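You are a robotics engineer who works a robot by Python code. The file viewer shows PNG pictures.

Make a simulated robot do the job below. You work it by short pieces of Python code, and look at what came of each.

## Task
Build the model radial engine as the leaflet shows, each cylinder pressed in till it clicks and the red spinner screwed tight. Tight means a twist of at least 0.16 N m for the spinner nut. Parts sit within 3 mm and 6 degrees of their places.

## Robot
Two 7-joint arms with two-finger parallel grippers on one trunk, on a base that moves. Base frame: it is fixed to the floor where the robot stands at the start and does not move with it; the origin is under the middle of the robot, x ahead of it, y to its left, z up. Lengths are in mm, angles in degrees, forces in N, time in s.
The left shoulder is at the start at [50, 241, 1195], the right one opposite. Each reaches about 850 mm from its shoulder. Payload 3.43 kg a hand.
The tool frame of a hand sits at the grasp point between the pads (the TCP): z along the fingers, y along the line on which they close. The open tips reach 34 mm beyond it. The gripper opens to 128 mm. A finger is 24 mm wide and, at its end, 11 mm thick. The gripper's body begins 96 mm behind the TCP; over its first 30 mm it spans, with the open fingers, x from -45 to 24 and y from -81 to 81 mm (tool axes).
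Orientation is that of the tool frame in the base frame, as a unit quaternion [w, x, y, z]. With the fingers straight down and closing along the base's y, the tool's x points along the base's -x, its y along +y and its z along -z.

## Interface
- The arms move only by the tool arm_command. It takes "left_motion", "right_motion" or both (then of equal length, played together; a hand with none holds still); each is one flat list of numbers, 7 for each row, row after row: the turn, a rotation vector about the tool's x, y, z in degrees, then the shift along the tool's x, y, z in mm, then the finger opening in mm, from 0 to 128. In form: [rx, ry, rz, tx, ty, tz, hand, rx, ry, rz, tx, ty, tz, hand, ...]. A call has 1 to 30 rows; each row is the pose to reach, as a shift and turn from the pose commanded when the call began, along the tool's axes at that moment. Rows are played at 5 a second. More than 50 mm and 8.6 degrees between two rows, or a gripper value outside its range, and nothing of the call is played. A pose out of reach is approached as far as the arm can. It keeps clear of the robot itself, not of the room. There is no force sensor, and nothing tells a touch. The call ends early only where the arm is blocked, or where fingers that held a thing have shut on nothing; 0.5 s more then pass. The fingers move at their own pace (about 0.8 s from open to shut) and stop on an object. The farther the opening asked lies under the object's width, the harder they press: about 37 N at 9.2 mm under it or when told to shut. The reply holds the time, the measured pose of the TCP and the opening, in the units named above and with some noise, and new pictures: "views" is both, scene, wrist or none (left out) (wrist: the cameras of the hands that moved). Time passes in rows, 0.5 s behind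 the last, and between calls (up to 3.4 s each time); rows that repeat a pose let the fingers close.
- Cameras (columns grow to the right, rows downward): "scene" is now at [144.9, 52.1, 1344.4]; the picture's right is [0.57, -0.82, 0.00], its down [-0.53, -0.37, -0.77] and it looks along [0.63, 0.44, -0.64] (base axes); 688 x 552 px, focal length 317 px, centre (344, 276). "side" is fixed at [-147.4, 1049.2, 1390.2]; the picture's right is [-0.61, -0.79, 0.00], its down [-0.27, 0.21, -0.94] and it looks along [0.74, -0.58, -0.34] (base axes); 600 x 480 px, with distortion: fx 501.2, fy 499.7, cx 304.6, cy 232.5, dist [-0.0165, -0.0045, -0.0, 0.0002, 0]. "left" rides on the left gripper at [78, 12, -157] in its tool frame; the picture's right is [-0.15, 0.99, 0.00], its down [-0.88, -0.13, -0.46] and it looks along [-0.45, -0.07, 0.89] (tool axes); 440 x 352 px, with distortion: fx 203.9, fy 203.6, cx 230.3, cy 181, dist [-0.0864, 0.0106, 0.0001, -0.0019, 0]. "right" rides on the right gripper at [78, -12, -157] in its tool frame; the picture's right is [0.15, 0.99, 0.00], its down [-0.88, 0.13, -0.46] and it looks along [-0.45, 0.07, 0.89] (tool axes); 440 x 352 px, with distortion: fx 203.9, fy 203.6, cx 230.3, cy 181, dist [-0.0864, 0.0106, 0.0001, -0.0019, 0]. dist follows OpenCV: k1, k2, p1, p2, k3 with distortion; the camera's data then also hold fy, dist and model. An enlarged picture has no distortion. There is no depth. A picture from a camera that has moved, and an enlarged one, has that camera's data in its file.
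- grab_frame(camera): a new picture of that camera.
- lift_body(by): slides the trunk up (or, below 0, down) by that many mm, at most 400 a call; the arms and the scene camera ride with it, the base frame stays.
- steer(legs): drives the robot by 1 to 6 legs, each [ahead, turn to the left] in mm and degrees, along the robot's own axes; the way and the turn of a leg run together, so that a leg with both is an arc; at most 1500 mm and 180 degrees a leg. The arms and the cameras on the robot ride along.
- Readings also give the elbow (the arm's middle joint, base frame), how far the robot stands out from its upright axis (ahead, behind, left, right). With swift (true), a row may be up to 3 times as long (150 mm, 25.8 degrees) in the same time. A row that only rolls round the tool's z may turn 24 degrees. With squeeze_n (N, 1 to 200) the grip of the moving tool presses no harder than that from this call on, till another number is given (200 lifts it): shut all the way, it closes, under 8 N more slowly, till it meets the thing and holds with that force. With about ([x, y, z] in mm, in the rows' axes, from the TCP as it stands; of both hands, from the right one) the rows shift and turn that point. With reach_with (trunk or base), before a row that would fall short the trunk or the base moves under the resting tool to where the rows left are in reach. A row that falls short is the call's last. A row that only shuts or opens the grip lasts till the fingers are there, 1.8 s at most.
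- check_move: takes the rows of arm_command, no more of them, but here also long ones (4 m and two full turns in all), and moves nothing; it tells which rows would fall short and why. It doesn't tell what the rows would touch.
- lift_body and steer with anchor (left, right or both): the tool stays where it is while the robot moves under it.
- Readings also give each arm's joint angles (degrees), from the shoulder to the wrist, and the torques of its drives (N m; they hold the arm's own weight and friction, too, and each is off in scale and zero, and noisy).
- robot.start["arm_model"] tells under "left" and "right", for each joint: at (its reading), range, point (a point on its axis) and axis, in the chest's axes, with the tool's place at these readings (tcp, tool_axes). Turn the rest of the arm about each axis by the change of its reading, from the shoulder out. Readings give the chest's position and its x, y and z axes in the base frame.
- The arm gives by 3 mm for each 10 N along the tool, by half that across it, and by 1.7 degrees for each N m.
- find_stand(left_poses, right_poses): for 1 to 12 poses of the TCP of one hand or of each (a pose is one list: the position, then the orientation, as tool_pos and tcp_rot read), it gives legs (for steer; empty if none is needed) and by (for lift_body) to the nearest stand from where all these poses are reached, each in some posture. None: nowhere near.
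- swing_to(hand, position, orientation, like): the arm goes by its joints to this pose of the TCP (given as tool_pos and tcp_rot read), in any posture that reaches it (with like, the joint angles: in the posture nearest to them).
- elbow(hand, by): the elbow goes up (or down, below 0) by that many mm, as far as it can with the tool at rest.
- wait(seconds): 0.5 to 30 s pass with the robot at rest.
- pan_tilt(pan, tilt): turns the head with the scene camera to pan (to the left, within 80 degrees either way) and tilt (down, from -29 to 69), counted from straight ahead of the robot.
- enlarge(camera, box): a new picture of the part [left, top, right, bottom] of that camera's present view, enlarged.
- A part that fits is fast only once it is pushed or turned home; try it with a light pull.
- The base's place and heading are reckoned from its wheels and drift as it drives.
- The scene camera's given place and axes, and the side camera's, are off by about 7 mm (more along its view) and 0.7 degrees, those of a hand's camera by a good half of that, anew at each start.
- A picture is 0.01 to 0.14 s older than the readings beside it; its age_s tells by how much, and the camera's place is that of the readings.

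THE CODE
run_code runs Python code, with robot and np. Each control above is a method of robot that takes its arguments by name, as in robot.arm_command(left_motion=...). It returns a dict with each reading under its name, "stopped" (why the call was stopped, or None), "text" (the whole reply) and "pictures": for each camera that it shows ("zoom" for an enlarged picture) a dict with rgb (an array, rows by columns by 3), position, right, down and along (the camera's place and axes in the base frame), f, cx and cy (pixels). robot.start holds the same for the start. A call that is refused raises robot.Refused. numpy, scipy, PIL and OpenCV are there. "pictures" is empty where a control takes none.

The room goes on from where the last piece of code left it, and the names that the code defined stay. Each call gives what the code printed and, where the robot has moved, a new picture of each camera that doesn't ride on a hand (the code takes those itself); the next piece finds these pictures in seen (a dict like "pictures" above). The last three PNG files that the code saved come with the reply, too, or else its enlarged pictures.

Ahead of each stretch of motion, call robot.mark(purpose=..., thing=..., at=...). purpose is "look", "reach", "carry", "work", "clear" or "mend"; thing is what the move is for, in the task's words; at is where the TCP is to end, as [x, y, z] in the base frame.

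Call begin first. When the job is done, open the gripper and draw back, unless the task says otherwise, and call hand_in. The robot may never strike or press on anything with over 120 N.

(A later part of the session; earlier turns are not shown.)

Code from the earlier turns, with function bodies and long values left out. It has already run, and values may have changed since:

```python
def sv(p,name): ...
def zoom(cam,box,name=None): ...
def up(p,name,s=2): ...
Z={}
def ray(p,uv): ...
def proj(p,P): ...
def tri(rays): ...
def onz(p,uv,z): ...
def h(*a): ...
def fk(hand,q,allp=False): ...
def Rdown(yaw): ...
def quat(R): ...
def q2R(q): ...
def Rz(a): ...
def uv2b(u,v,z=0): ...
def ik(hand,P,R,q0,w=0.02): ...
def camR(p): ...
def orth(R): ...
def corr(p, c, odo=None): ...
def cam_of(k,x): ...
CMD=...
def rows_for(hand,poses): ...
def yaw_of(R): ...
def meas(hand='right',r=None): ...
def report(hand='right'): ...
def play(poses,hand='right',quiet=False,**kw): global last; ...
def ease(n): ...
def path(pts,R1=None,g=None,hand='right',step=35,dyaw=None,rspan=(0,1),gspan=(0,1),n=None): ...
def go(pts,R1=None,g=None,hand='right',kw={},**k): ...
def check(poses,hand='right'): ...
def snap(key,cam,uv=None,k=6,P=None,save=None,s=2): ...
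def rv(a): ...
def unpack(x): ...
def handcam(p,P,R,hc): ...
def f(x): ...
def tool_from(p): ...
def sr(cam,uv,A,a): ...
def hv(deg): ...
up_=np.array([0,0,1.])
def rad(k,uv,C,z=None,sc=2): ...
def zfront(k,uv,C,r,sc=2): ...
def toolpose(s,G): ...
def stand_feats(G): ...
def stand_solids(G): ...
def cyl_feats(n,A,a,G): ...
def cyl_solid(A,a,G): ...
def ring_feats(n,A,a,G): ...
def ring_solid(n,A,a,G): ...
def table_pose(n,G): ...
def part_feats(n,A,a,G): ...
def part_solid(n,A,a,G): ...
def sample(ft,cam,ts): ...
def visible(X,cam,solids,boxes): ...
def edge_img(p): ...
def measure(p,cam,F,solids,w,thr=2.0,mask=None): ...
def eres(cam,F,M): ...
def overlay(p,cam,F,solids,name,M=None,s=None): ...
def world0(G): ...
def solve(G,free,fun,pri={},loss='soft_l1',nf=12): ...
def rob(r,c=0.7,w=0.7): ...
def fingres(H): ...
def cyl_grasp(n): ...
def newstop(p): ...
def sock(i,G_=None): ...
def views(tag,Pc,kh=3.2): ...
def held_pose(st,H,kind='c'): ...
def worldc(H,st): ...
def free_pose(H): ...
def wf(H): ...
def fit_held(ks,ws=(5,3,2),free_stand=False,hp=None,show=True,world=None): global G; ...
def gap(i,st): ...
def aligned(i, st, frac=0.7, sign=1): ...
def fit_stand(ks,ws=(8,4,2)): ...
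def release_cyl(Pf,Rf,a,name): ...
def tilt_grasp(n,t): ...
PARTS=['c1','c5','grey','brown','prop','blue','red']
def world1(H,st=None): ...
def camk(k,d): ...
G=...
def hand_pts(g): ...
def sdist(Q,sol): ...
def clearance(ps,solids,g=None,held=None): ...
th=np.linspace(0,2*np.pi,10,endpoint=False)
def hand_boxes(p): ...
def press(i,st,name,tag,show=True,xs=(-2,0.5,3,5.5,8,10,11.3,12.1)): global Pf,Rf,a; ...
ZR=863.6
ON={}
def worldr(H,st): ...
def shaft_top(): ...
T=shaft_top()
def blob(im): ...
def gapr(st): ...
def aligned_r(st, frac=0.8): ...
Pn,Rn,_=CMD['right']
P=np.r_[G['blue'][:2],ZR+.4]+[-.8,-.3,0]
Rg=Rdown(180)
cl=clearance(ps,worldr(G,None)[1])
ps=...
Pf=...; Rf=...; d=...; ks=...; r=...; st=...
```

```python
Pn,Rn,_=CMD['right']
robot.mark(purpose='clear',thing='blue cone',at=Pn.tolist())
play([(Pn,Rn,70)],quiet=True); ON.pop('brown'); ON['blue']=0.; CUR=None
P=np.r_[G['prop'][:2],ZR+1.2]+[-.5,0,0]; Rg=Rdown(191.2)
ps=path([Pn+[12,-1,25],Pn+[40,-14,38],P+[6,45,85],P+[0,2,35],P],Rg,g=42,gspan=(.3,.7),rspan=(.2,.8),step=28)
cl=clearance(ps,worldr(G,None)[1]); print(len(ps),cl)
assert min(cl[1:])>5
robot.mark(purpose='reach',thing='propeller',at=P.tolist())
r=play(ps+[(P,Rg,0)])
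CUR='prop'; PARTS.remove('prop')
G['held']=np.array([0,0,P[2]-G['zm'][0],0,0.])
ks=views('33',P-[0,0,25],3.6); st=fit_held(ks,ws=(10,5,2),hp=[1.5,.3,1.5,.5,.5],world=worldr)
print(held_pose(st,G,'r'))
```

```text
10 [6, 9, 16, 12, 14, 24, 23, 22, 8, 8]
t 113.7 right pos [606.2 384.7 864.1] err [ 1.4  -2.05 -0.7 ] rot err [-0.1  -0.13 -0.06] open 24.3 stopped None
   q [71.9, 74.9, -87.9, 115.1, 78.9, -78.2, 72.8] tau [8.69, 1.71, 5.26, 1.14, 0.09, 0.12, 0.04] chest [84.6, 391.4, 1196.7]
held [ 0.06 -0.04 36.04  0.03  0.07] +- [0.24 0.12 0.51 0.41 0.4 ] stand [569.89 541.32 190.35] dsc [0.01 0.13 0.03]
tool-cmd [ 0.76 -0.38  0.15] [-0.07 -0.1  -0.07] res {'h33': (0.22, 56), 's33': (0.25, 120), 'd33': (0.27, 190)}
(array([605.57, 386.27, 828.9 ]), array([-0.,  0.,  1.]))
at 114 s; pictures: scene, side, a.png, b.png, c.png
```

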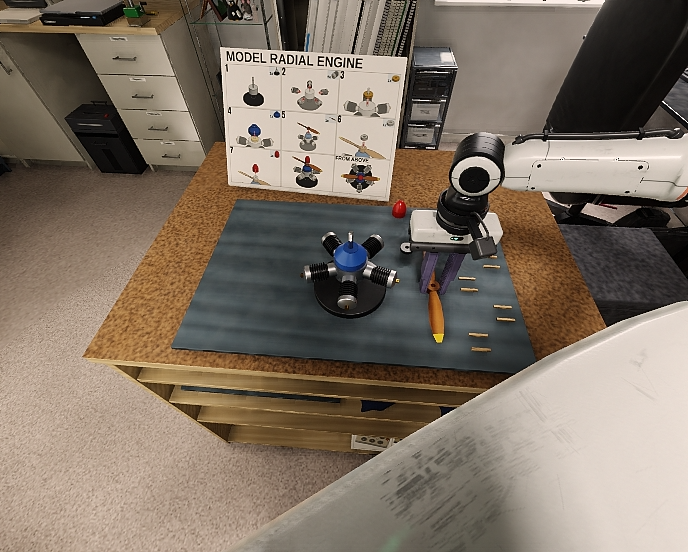

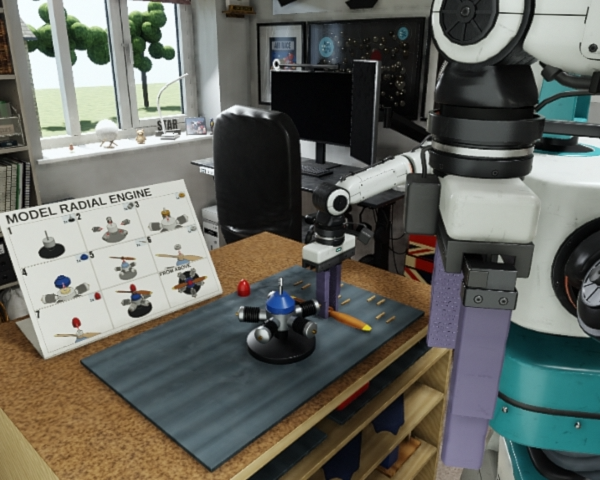

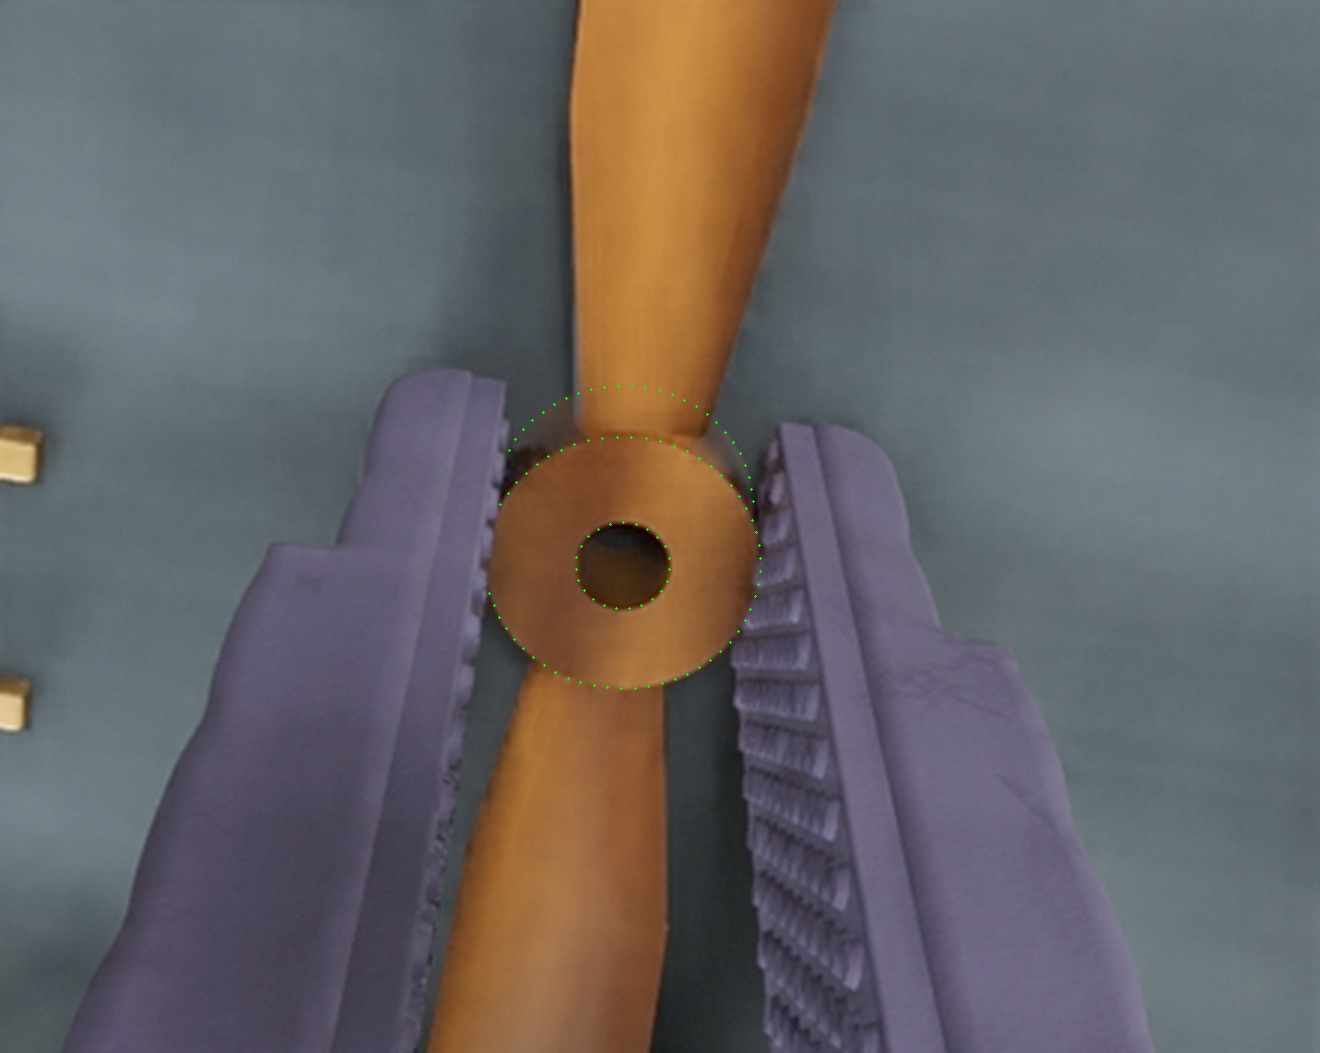

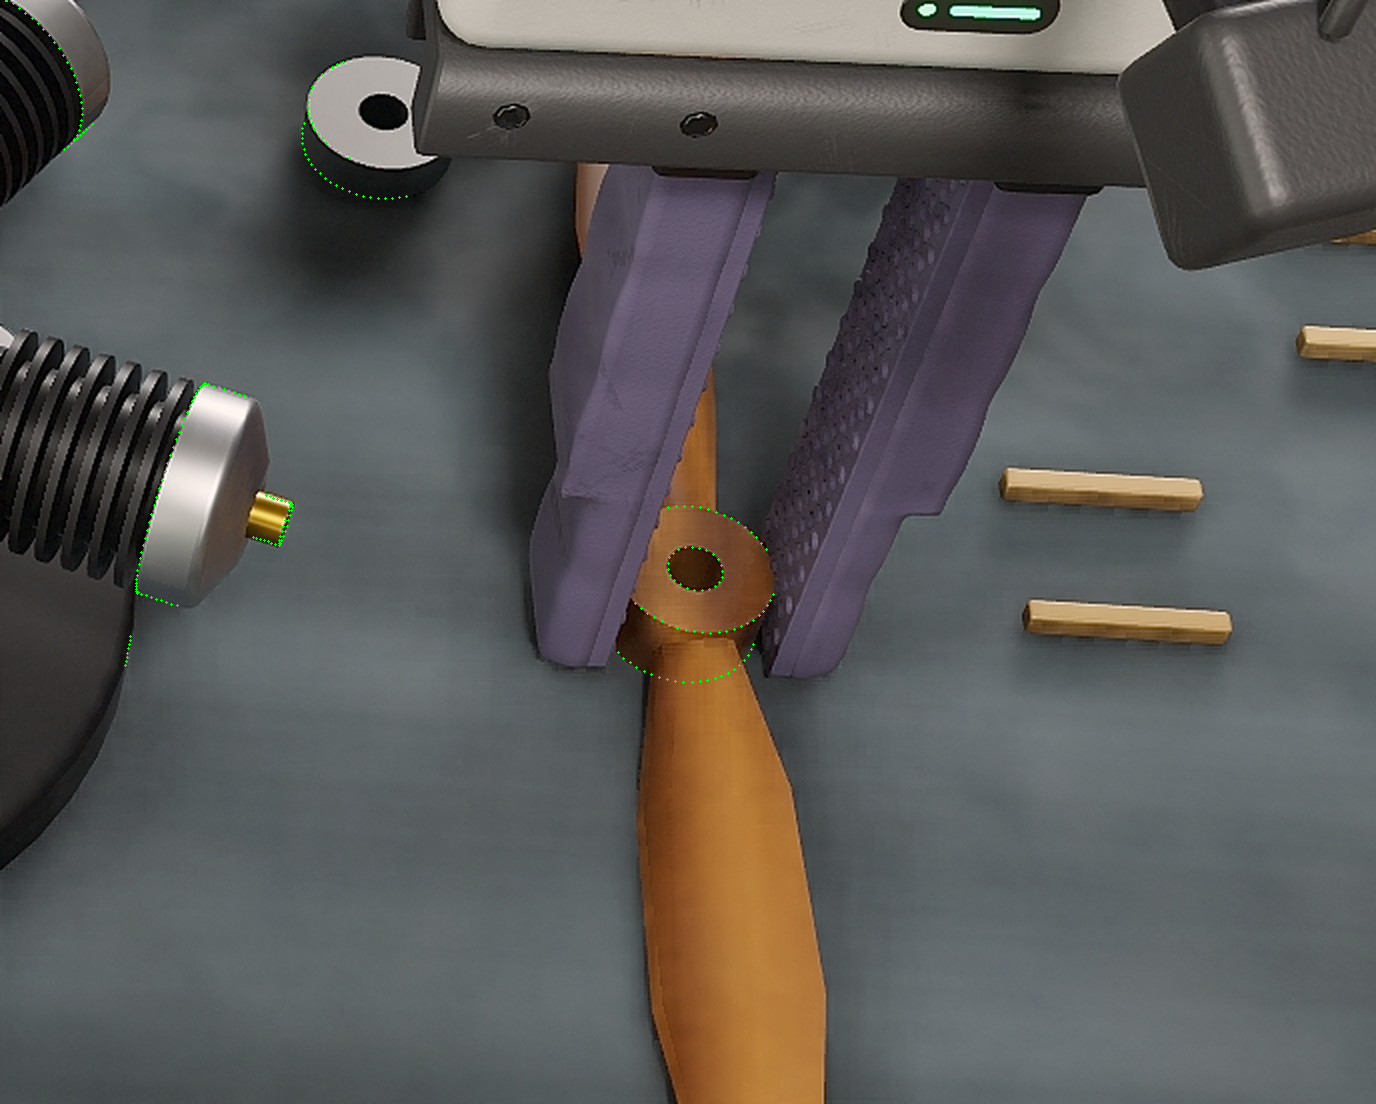

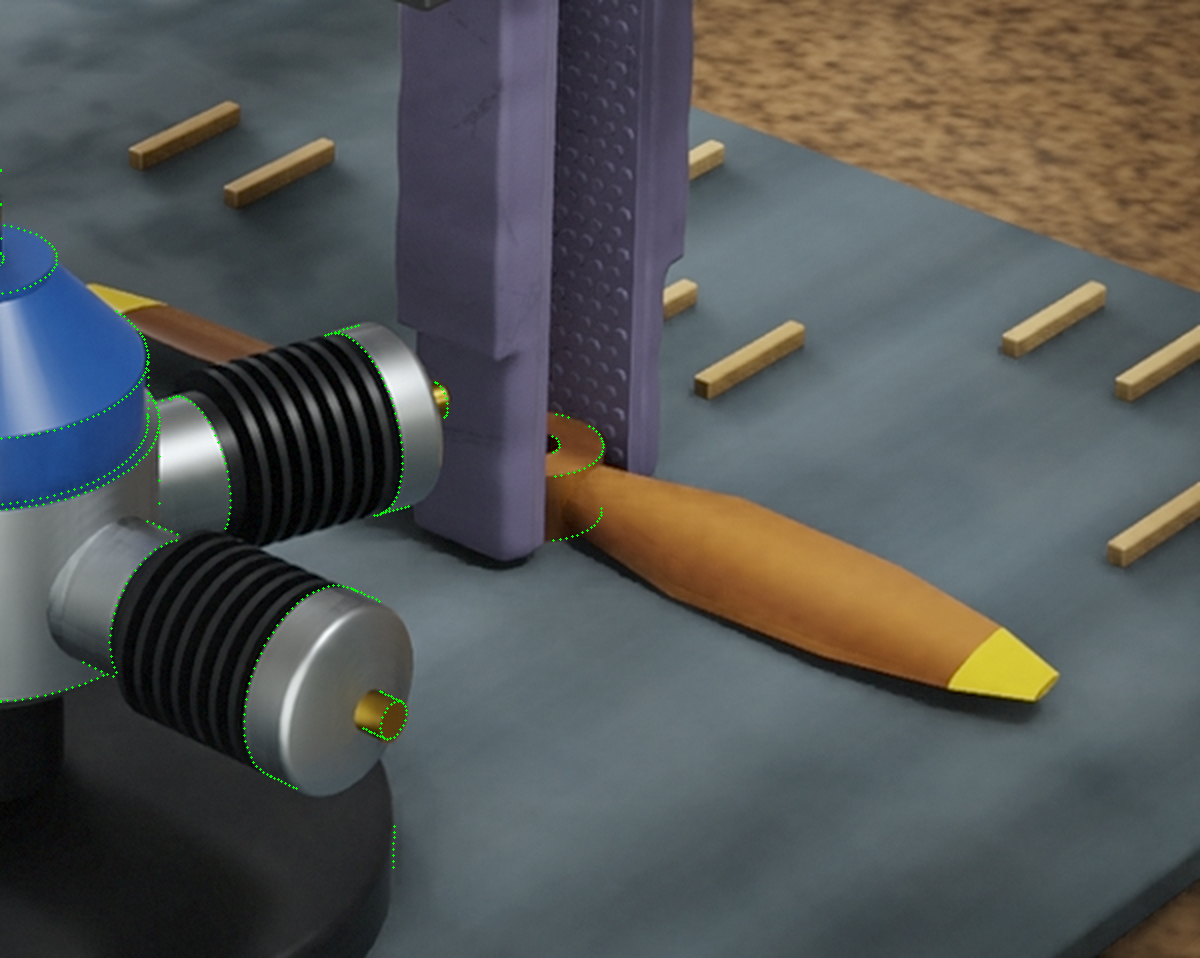

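```python
Rt=Rdown(280.35); Ppre=T+[0,-.8,5.5]-Rt@G['held'][:3]
PROP=np.array([[x,y,z] for x in np.linspace(-116,116,30) for y in (-13,0,13) for z in (23,36)],float)
ps=path([P+[0,0,30],P+[-3,14,115],Ppre+[22,-95,12],Ppre+[1,-6,9],Ppre],Rt,rspan=(.15,.93),step=26)
cl=clearance(ps,worldr(G,None)[1],25,PROP); print(len(ps),cl); assert min(cl[:-1])>9
robot.mark(purpose='carry',thing='propeller',at=(Ppre-[0,0,40.5]).tolist())
r=play(ps)
if not r['stopped']:
    ks=views('34',T,3.0); st=fit_held(ks,ws=(10,5,2),hp=[.4,.3,.4,.5,.7],world=worldr); gapr(st)
    snap('s34w','scene',P=T,k=3); snap('d34w','side',P=T,k=3.5)
```

```text
16 [16, 16, 28, 44, 50, 53, 53, 56, 64, 45, 27, 17, 17, 15, 11, 6]
t 117.3 right pos [ 569.5  539.6 1018.3] err [-0.34 -0.98 -1.86] rot err [ 0.1  -0.23  0.04] open 24.3 stopped None
   q [90.4, 47.0, -79.9, 102.9, 92.4, -100.0, -1.6] tau [12.97, -0.62, 5.78, -0.08, 0.04, 0.18, 0.11] chest [84.7, 391.4, 1197.0]
held [-0.01 -0.11 36.25  0.06  0.12] +- [0.17 0.13 0.24 0.43 0.52] stand [569.89 541.32 190.35] dsc [ 0.03 -0.01 -0.1 ]
tool-cmd [-0.11  0.83 -0.65] [ 0.11 -0.22  0.02] res {'h34': (0.4, 265), 's34': (0.38, 367), 'd34': (0.29, 298)}
bottom centre from shaft tip [0.08 0.18 4.64] tilt [-0.3  -0.01]
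at 117 s; pictures: scene, side, a.png, b.png, c.png
```

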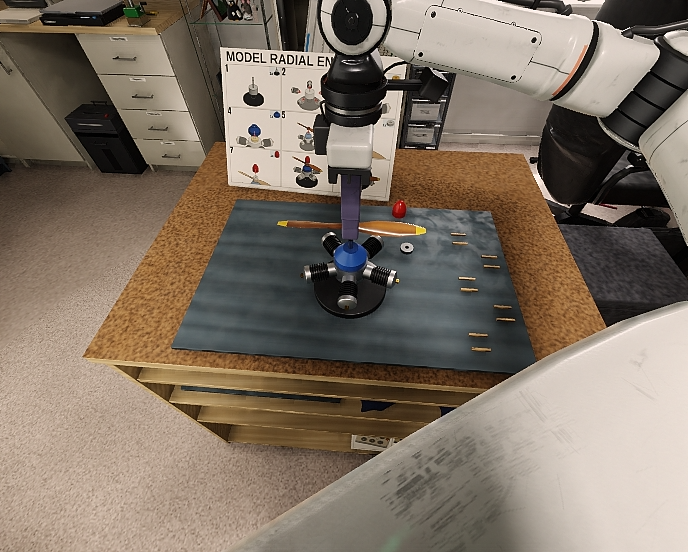

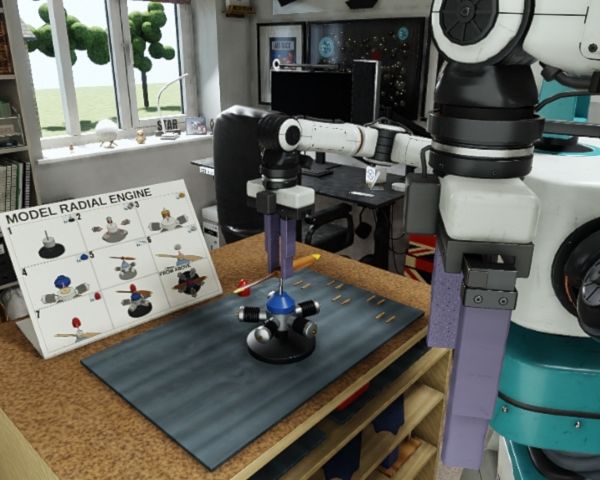

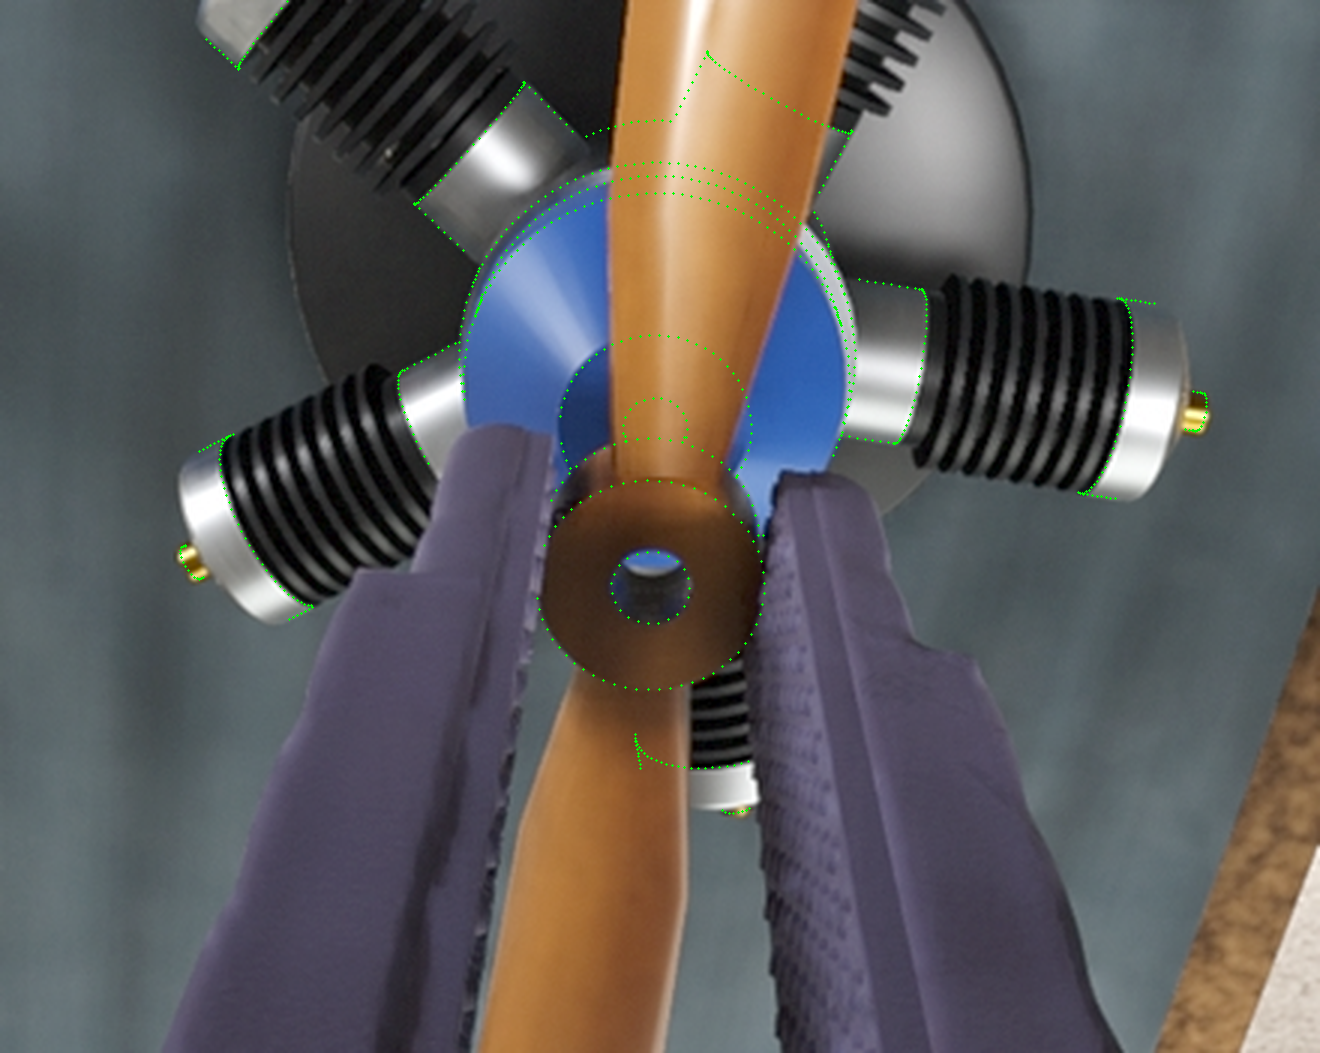

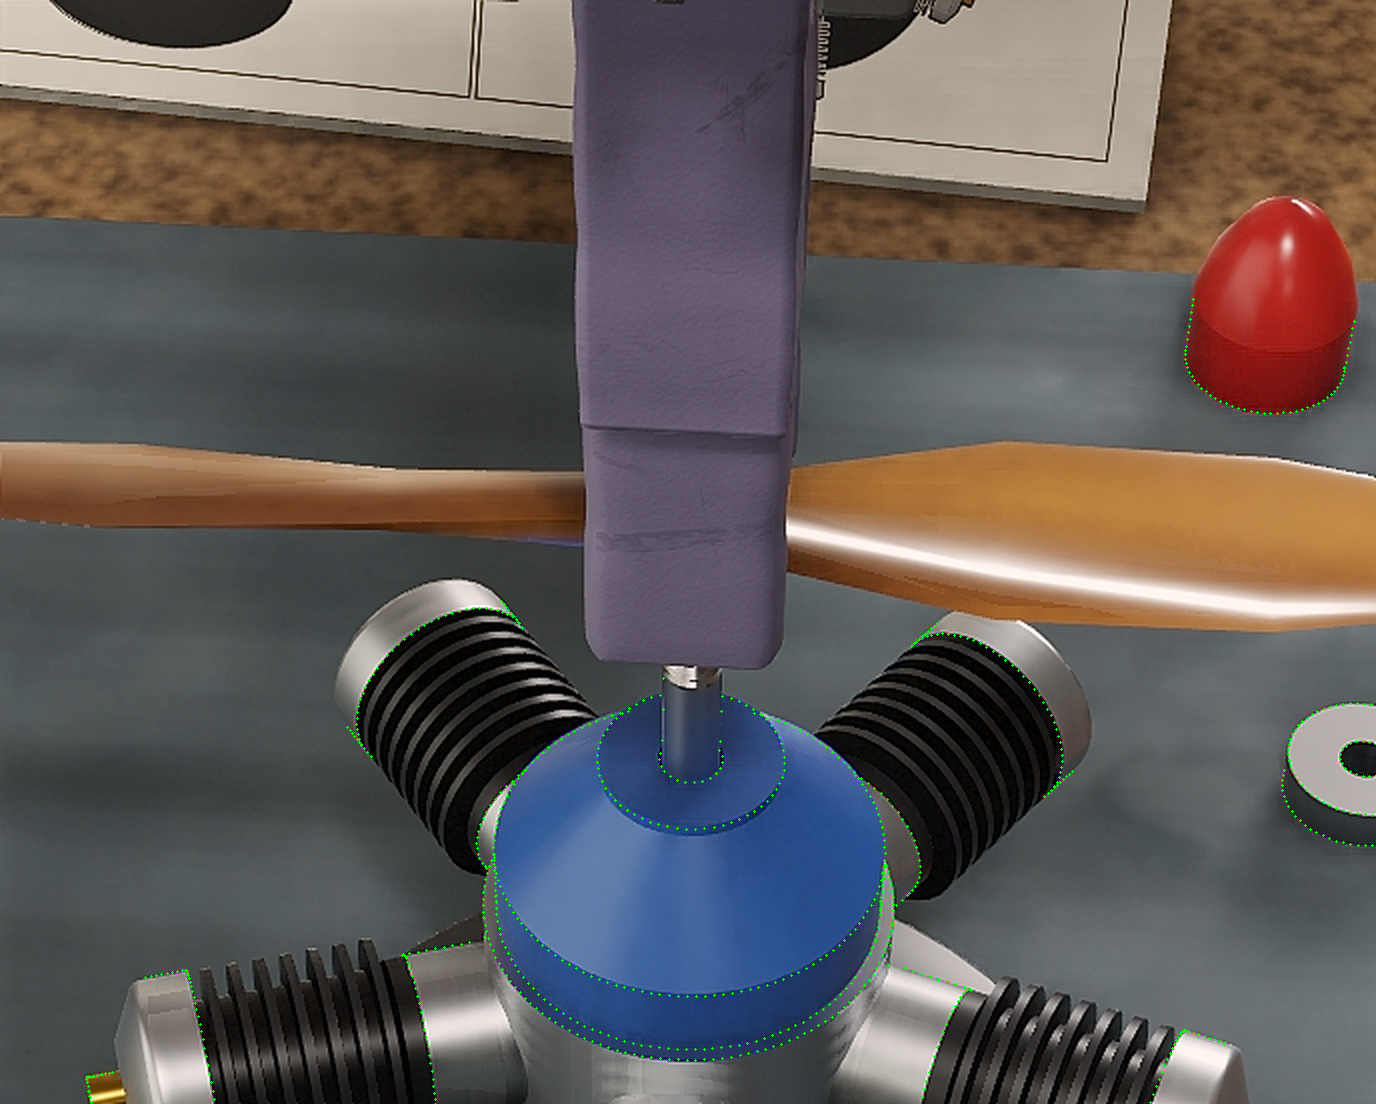

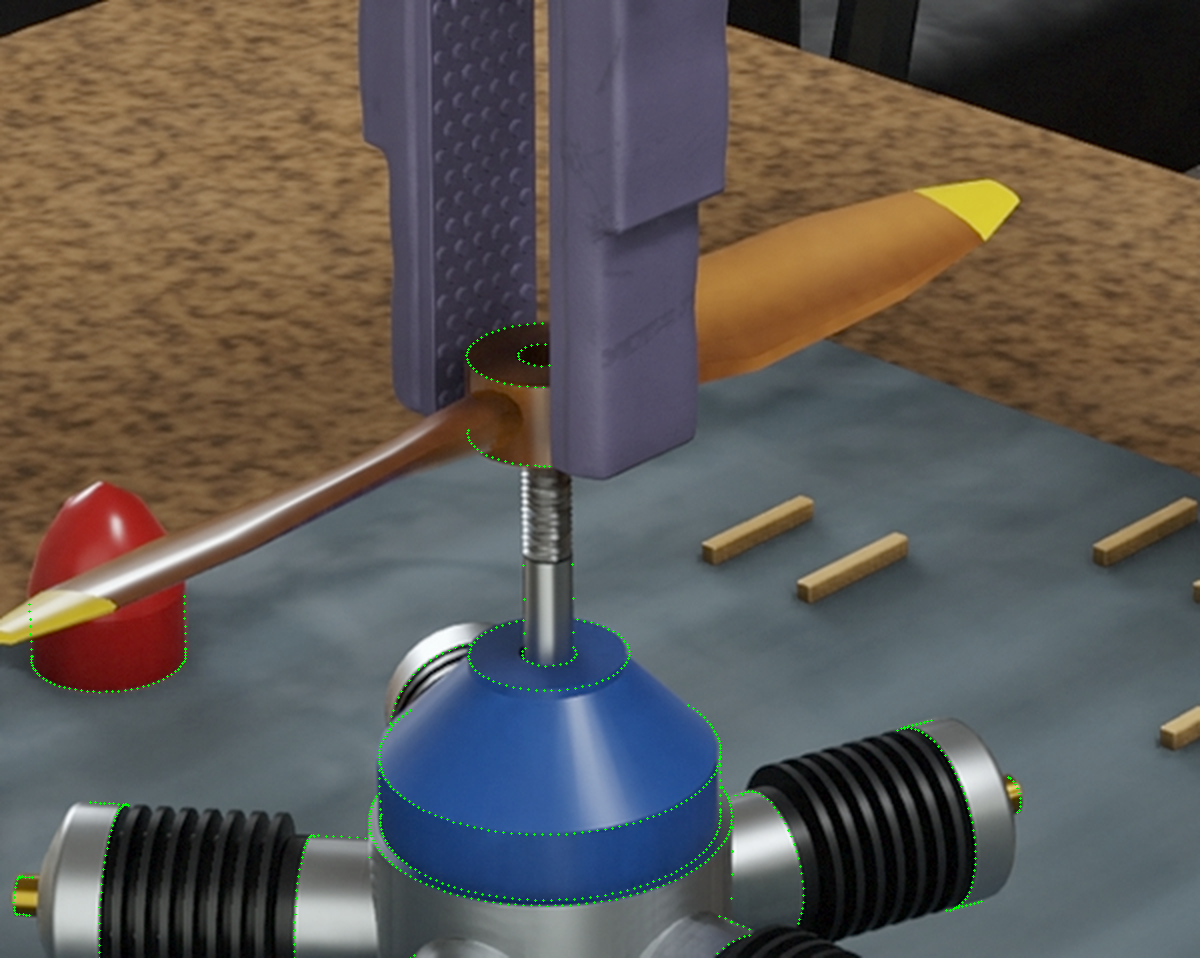

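```python
Pf,Rf=aligned_r(st,.5); h0=G['held'][2]
r=play([(Pf-up_*x,Rf,0) for x in (-2,0,2,4.5,6)])
ks=views('35',T-[0,0,10],3.0); st=fit_held(ks,ws=(8,4,2),hp=[.4,.3,.5,.5,.7],world=worldr,show=False); d=gapr(st)
if not r['stopped'] and d[2]<-5 and abs(G['held'][2]-h0)<.7:
    Pf,Rf=aligned_r(st,0)
    r=go([Pf-up_*35.8],step=7)
    ks=views('36',T-[0,0,25],3.0); st=fit_held(ks,ws=(8,4,2),hp=[.4,.3,.5,.5,.7],world=worldr); d=gapr(st)
    snap('s36w','scene',P=T-[0,0,25],k=3.6,save='b.png')
```

```text
t 118.7 right pos [ 569.9  538.8 1008.3] err [ 0.04 -1.59 -1.22] rot err [ 0.11 -0.38  0.04] open 24.3 stopped None
   q [89.2, 47.2, -80.3, 103.5, 91.4, -98.9, -1.4] tau [12.96, -0.44, 5.97, 0.11, 0.04, 0.13, 0.01] chest [84.6, 391.4, 1197.0]
held [-0.08 -0.01 36.27  0.15 -0.01] +- [0.18 0.13 0.25 0.42 0.52] stand [569.89 541.32 190.35] dsc [ 0.11 -0.01 -0.05]
tool-cmd [-0.71  0.64 -0.8 ] [ 0.11 -0.3   0.04] res {'h35': (0.3, 269), 's35': (0.33, 384), 'd35': (0.28, 341)}
bottom centre from shaft tip [-0.65 -0.14 -6.16] tilt [-0.3  -0.14]
t 120.1 right pos [569.  540.4 979.4] err [-1.51 -0.13 -0.48] rot err [ 0.11 -0.38  0.04] open 24.3 stopped None
   q [86.1, 47.5, -81.5, 103.9, 88.6, -96.0, -1.7] tau [12.04, -0.38, 5.67, -0.05, -0.02, 0.17, 0.08] chest [84.4, 391.3, 1197.0]
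held [ 0.01 -0.06 36.31  0.17 -0.12] +- [0.18 0.14 0.23 0.43 0.56] stand [569.89 541.32 190.35] dsc [ 0.18  0.07 -0.09]
tool-cmd [-0.78  0.99  0.15] [ 0.15 -0.29  0.05] res {'h36': (0.34, 272), 's36': (0.29, 381), 'd36': (0.28, 335)}
bottom centre from shaft tip [ -0.01   0.29 -34.89] tilt [-0.29 -0.29]
at 120 s; pictures: scene, side, a.png, c.png, b.png
```

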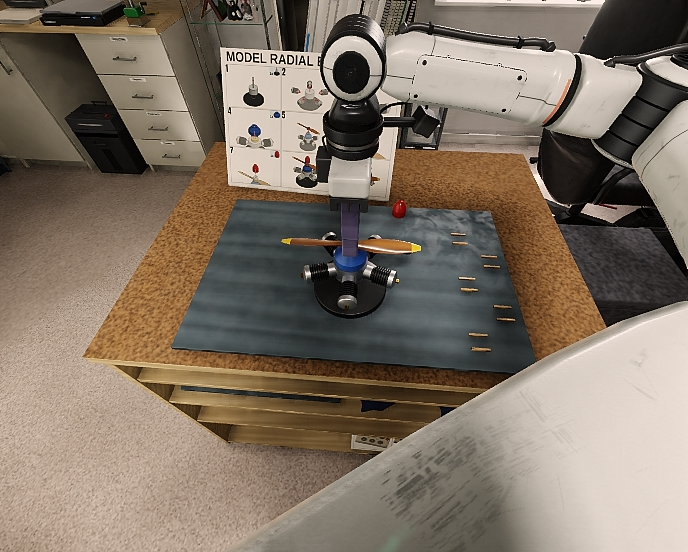

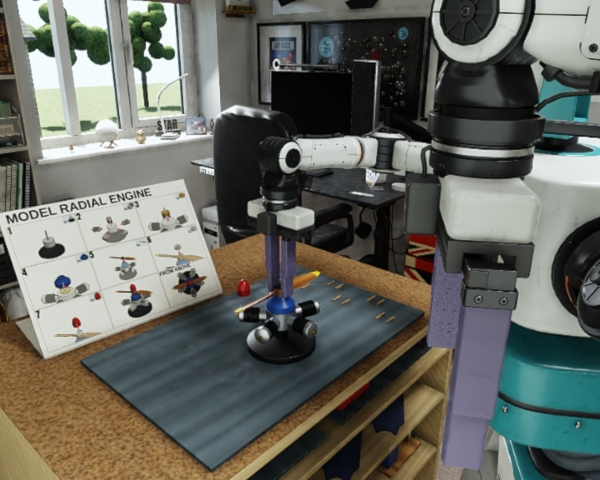

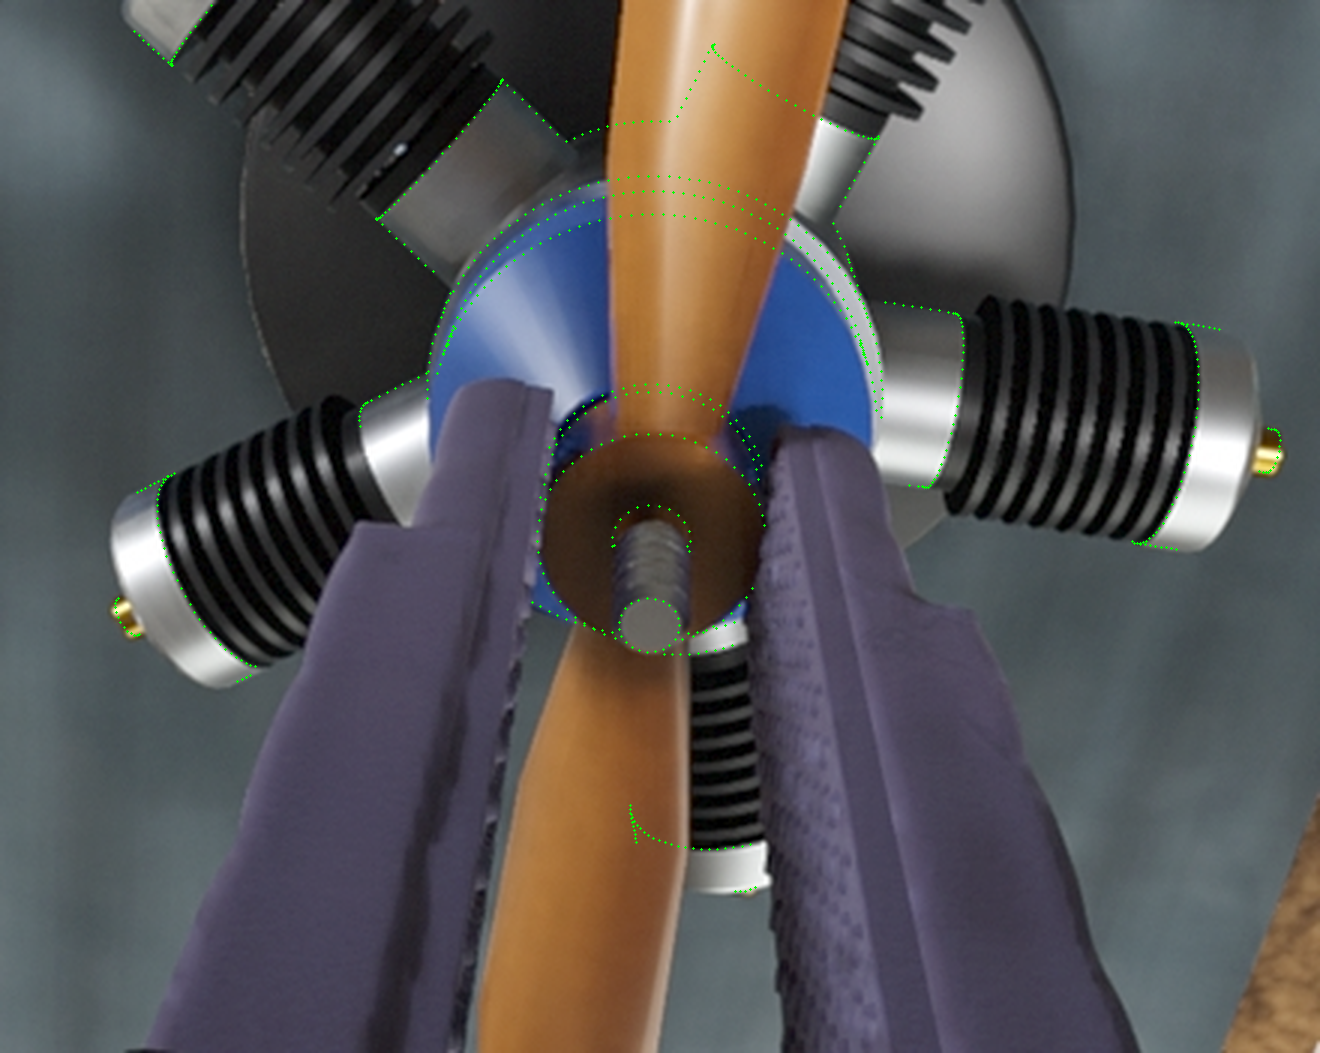

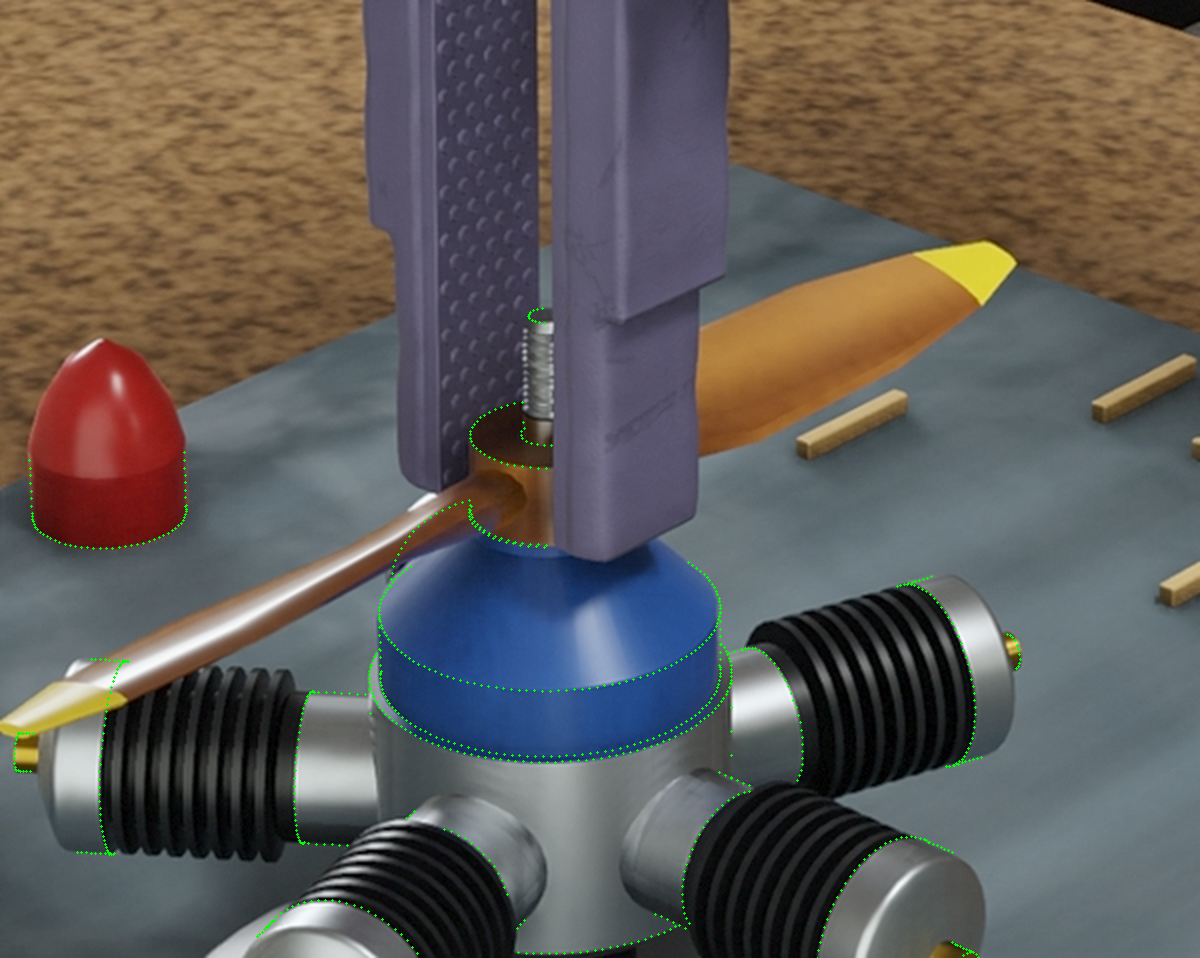

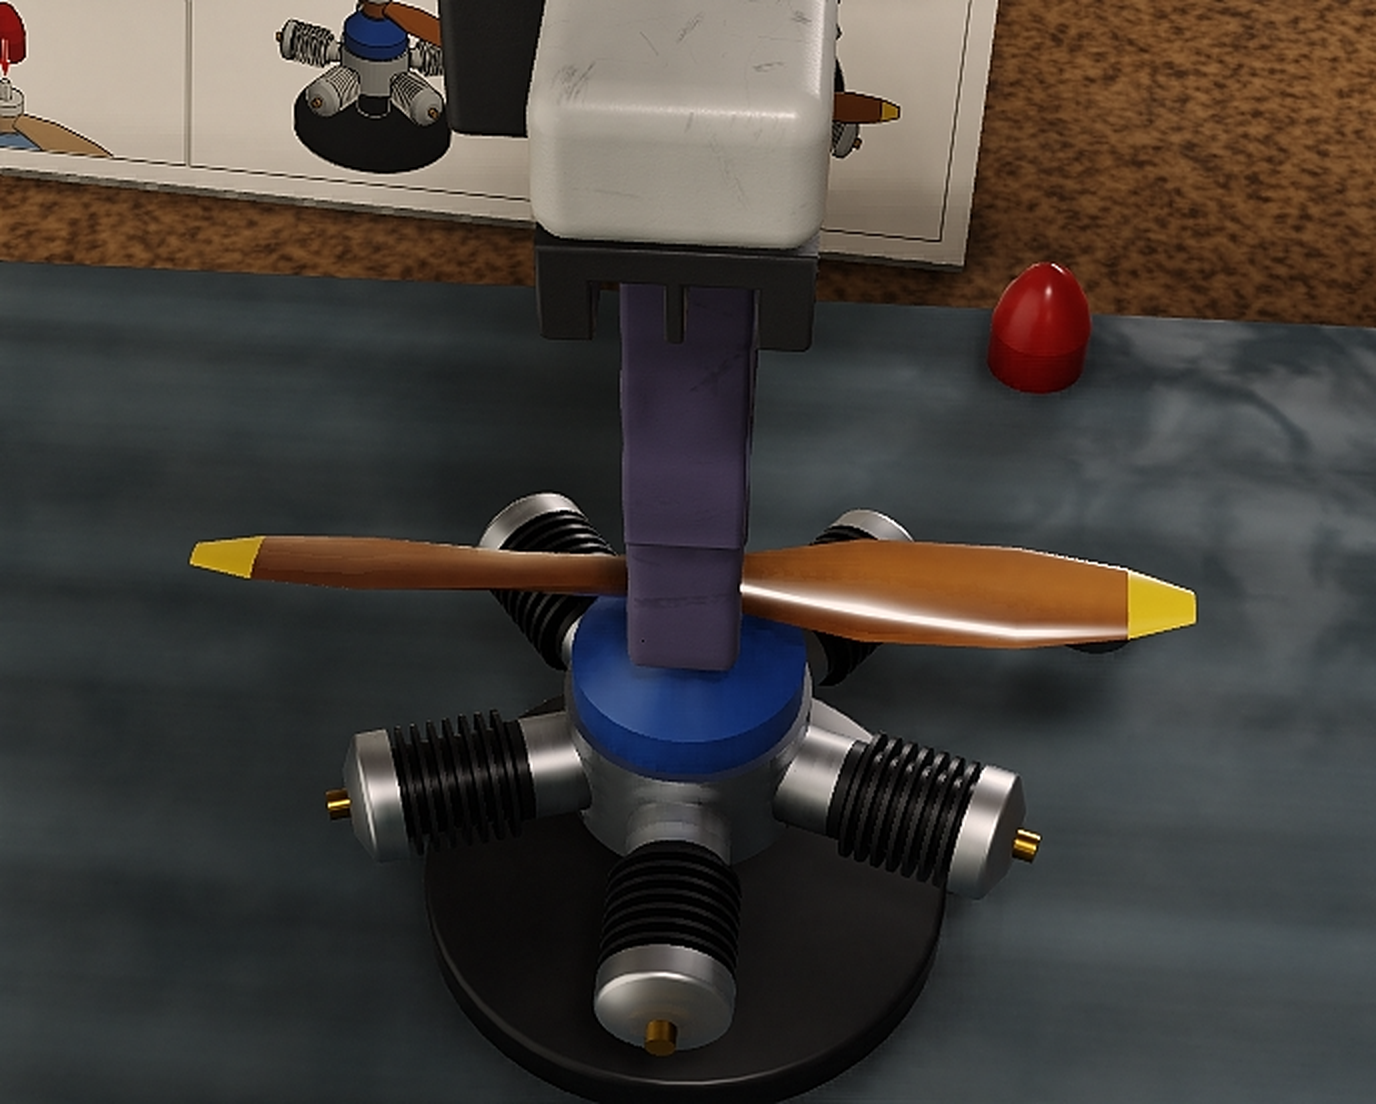

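```python
def prop_angle(k,uvs):
    c=camk(k,G); Q=[onz(c,h(*u),950.6) for u in uvs]; d=Q[1]-Q[0]; return np.degrees(np.arctan2(d[1],d[0]))%360,np.linalg.norm(d),(Q[0]+Q[1])/2
print(prop_angle('s36w',[(193,555),(1196,608)]))
Pn,Rn,_=CMD['right']
robot.mark(purpose='clear',thing='propeller',at=Pn.tolist())
play([(Pn,Rn,42)],quiet=True); ON['prop']=30.; CUR=None
_worldr=worldr
def worldr(H,st):
    F,So=_worldr(H,st)
    if 'prop' in ON: So=So+[(np.r_[H['stand'][:2],950.6],hv(280.35+s_),[12,50,100,116],[7,14,11,4]) for s_ in (0,180)]
    return F,So
P=np.r_[G['grey'][:2],ZR-.1]+[0,.3,0]; Rg=Rdown(280.35)
ps=path([Pn+[0,0,30],Pn+[12,-12,52],Pn+[70,-50,40],P+[-3,2,70],P+[0,0,25],P],Rg,g=42,step=28)
cl=clearance(ps,worldr(G,None)[1]); print(len(ps),cl)
assert min(cl)>4
robot.mark(purpose='reach',thing='grey washer',at=P.tolist())
r=play(ps+[(P,Rg,0)])
CUR='grey'; PARTS.remove('grey')
G['held']=np.array([0,0,P[2]-G['zm'][0],0,0.])
ks=views('37',P-[0,0,28],3.6); st=fit_held(ks,ws=(10,5,2),hp=[1.5,.3,1.,.5,.5],world=worldr)
print(held_pose(st,G,'r'))
```

```text
(np.float64(280.66590360990466), np.float64(231.44115408510112), array([569.55, 541.5 , 950.6 ]))
11 [8, 13, 14, 25, 29, 34, 44, 41, 28, 7, 7]
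t 124.6 right pos [697.1 446.9 863.2] err [-0.82 -1.56 -0.3 ] rot err [ 0.1  -0.23  0.04] open 25.6 stopped None
   q [75.3, 59.6, -86.7, 87.7, 82.8, -80.1, -29.3] tau [11.97, 1.1, 5.7, 0.26, 0.08, 0.06, 0.04] chest [84.4, 391.8, 1195.0]
held [-0.08 -0.   34.6   0.02 -0.03] +- [0.28 0.1  0.64 0.47 0.45] stand [569.89 541.32 190.35] dsc [ 0.09  0.   -0.05]
tool-cmd [-0.1  -0.86  0.1 ] [ 0.07 -0.19  0.02] res {'h37': (0.04, 65), 's37': (0.5, 230), 'd37': (0.27, 397)}
(array([697.92, 447.73, 829.  ]), array([-0., -0.,  1.]))
at 125 s; pictures: scene, side, a.png, b.png, c.png
```

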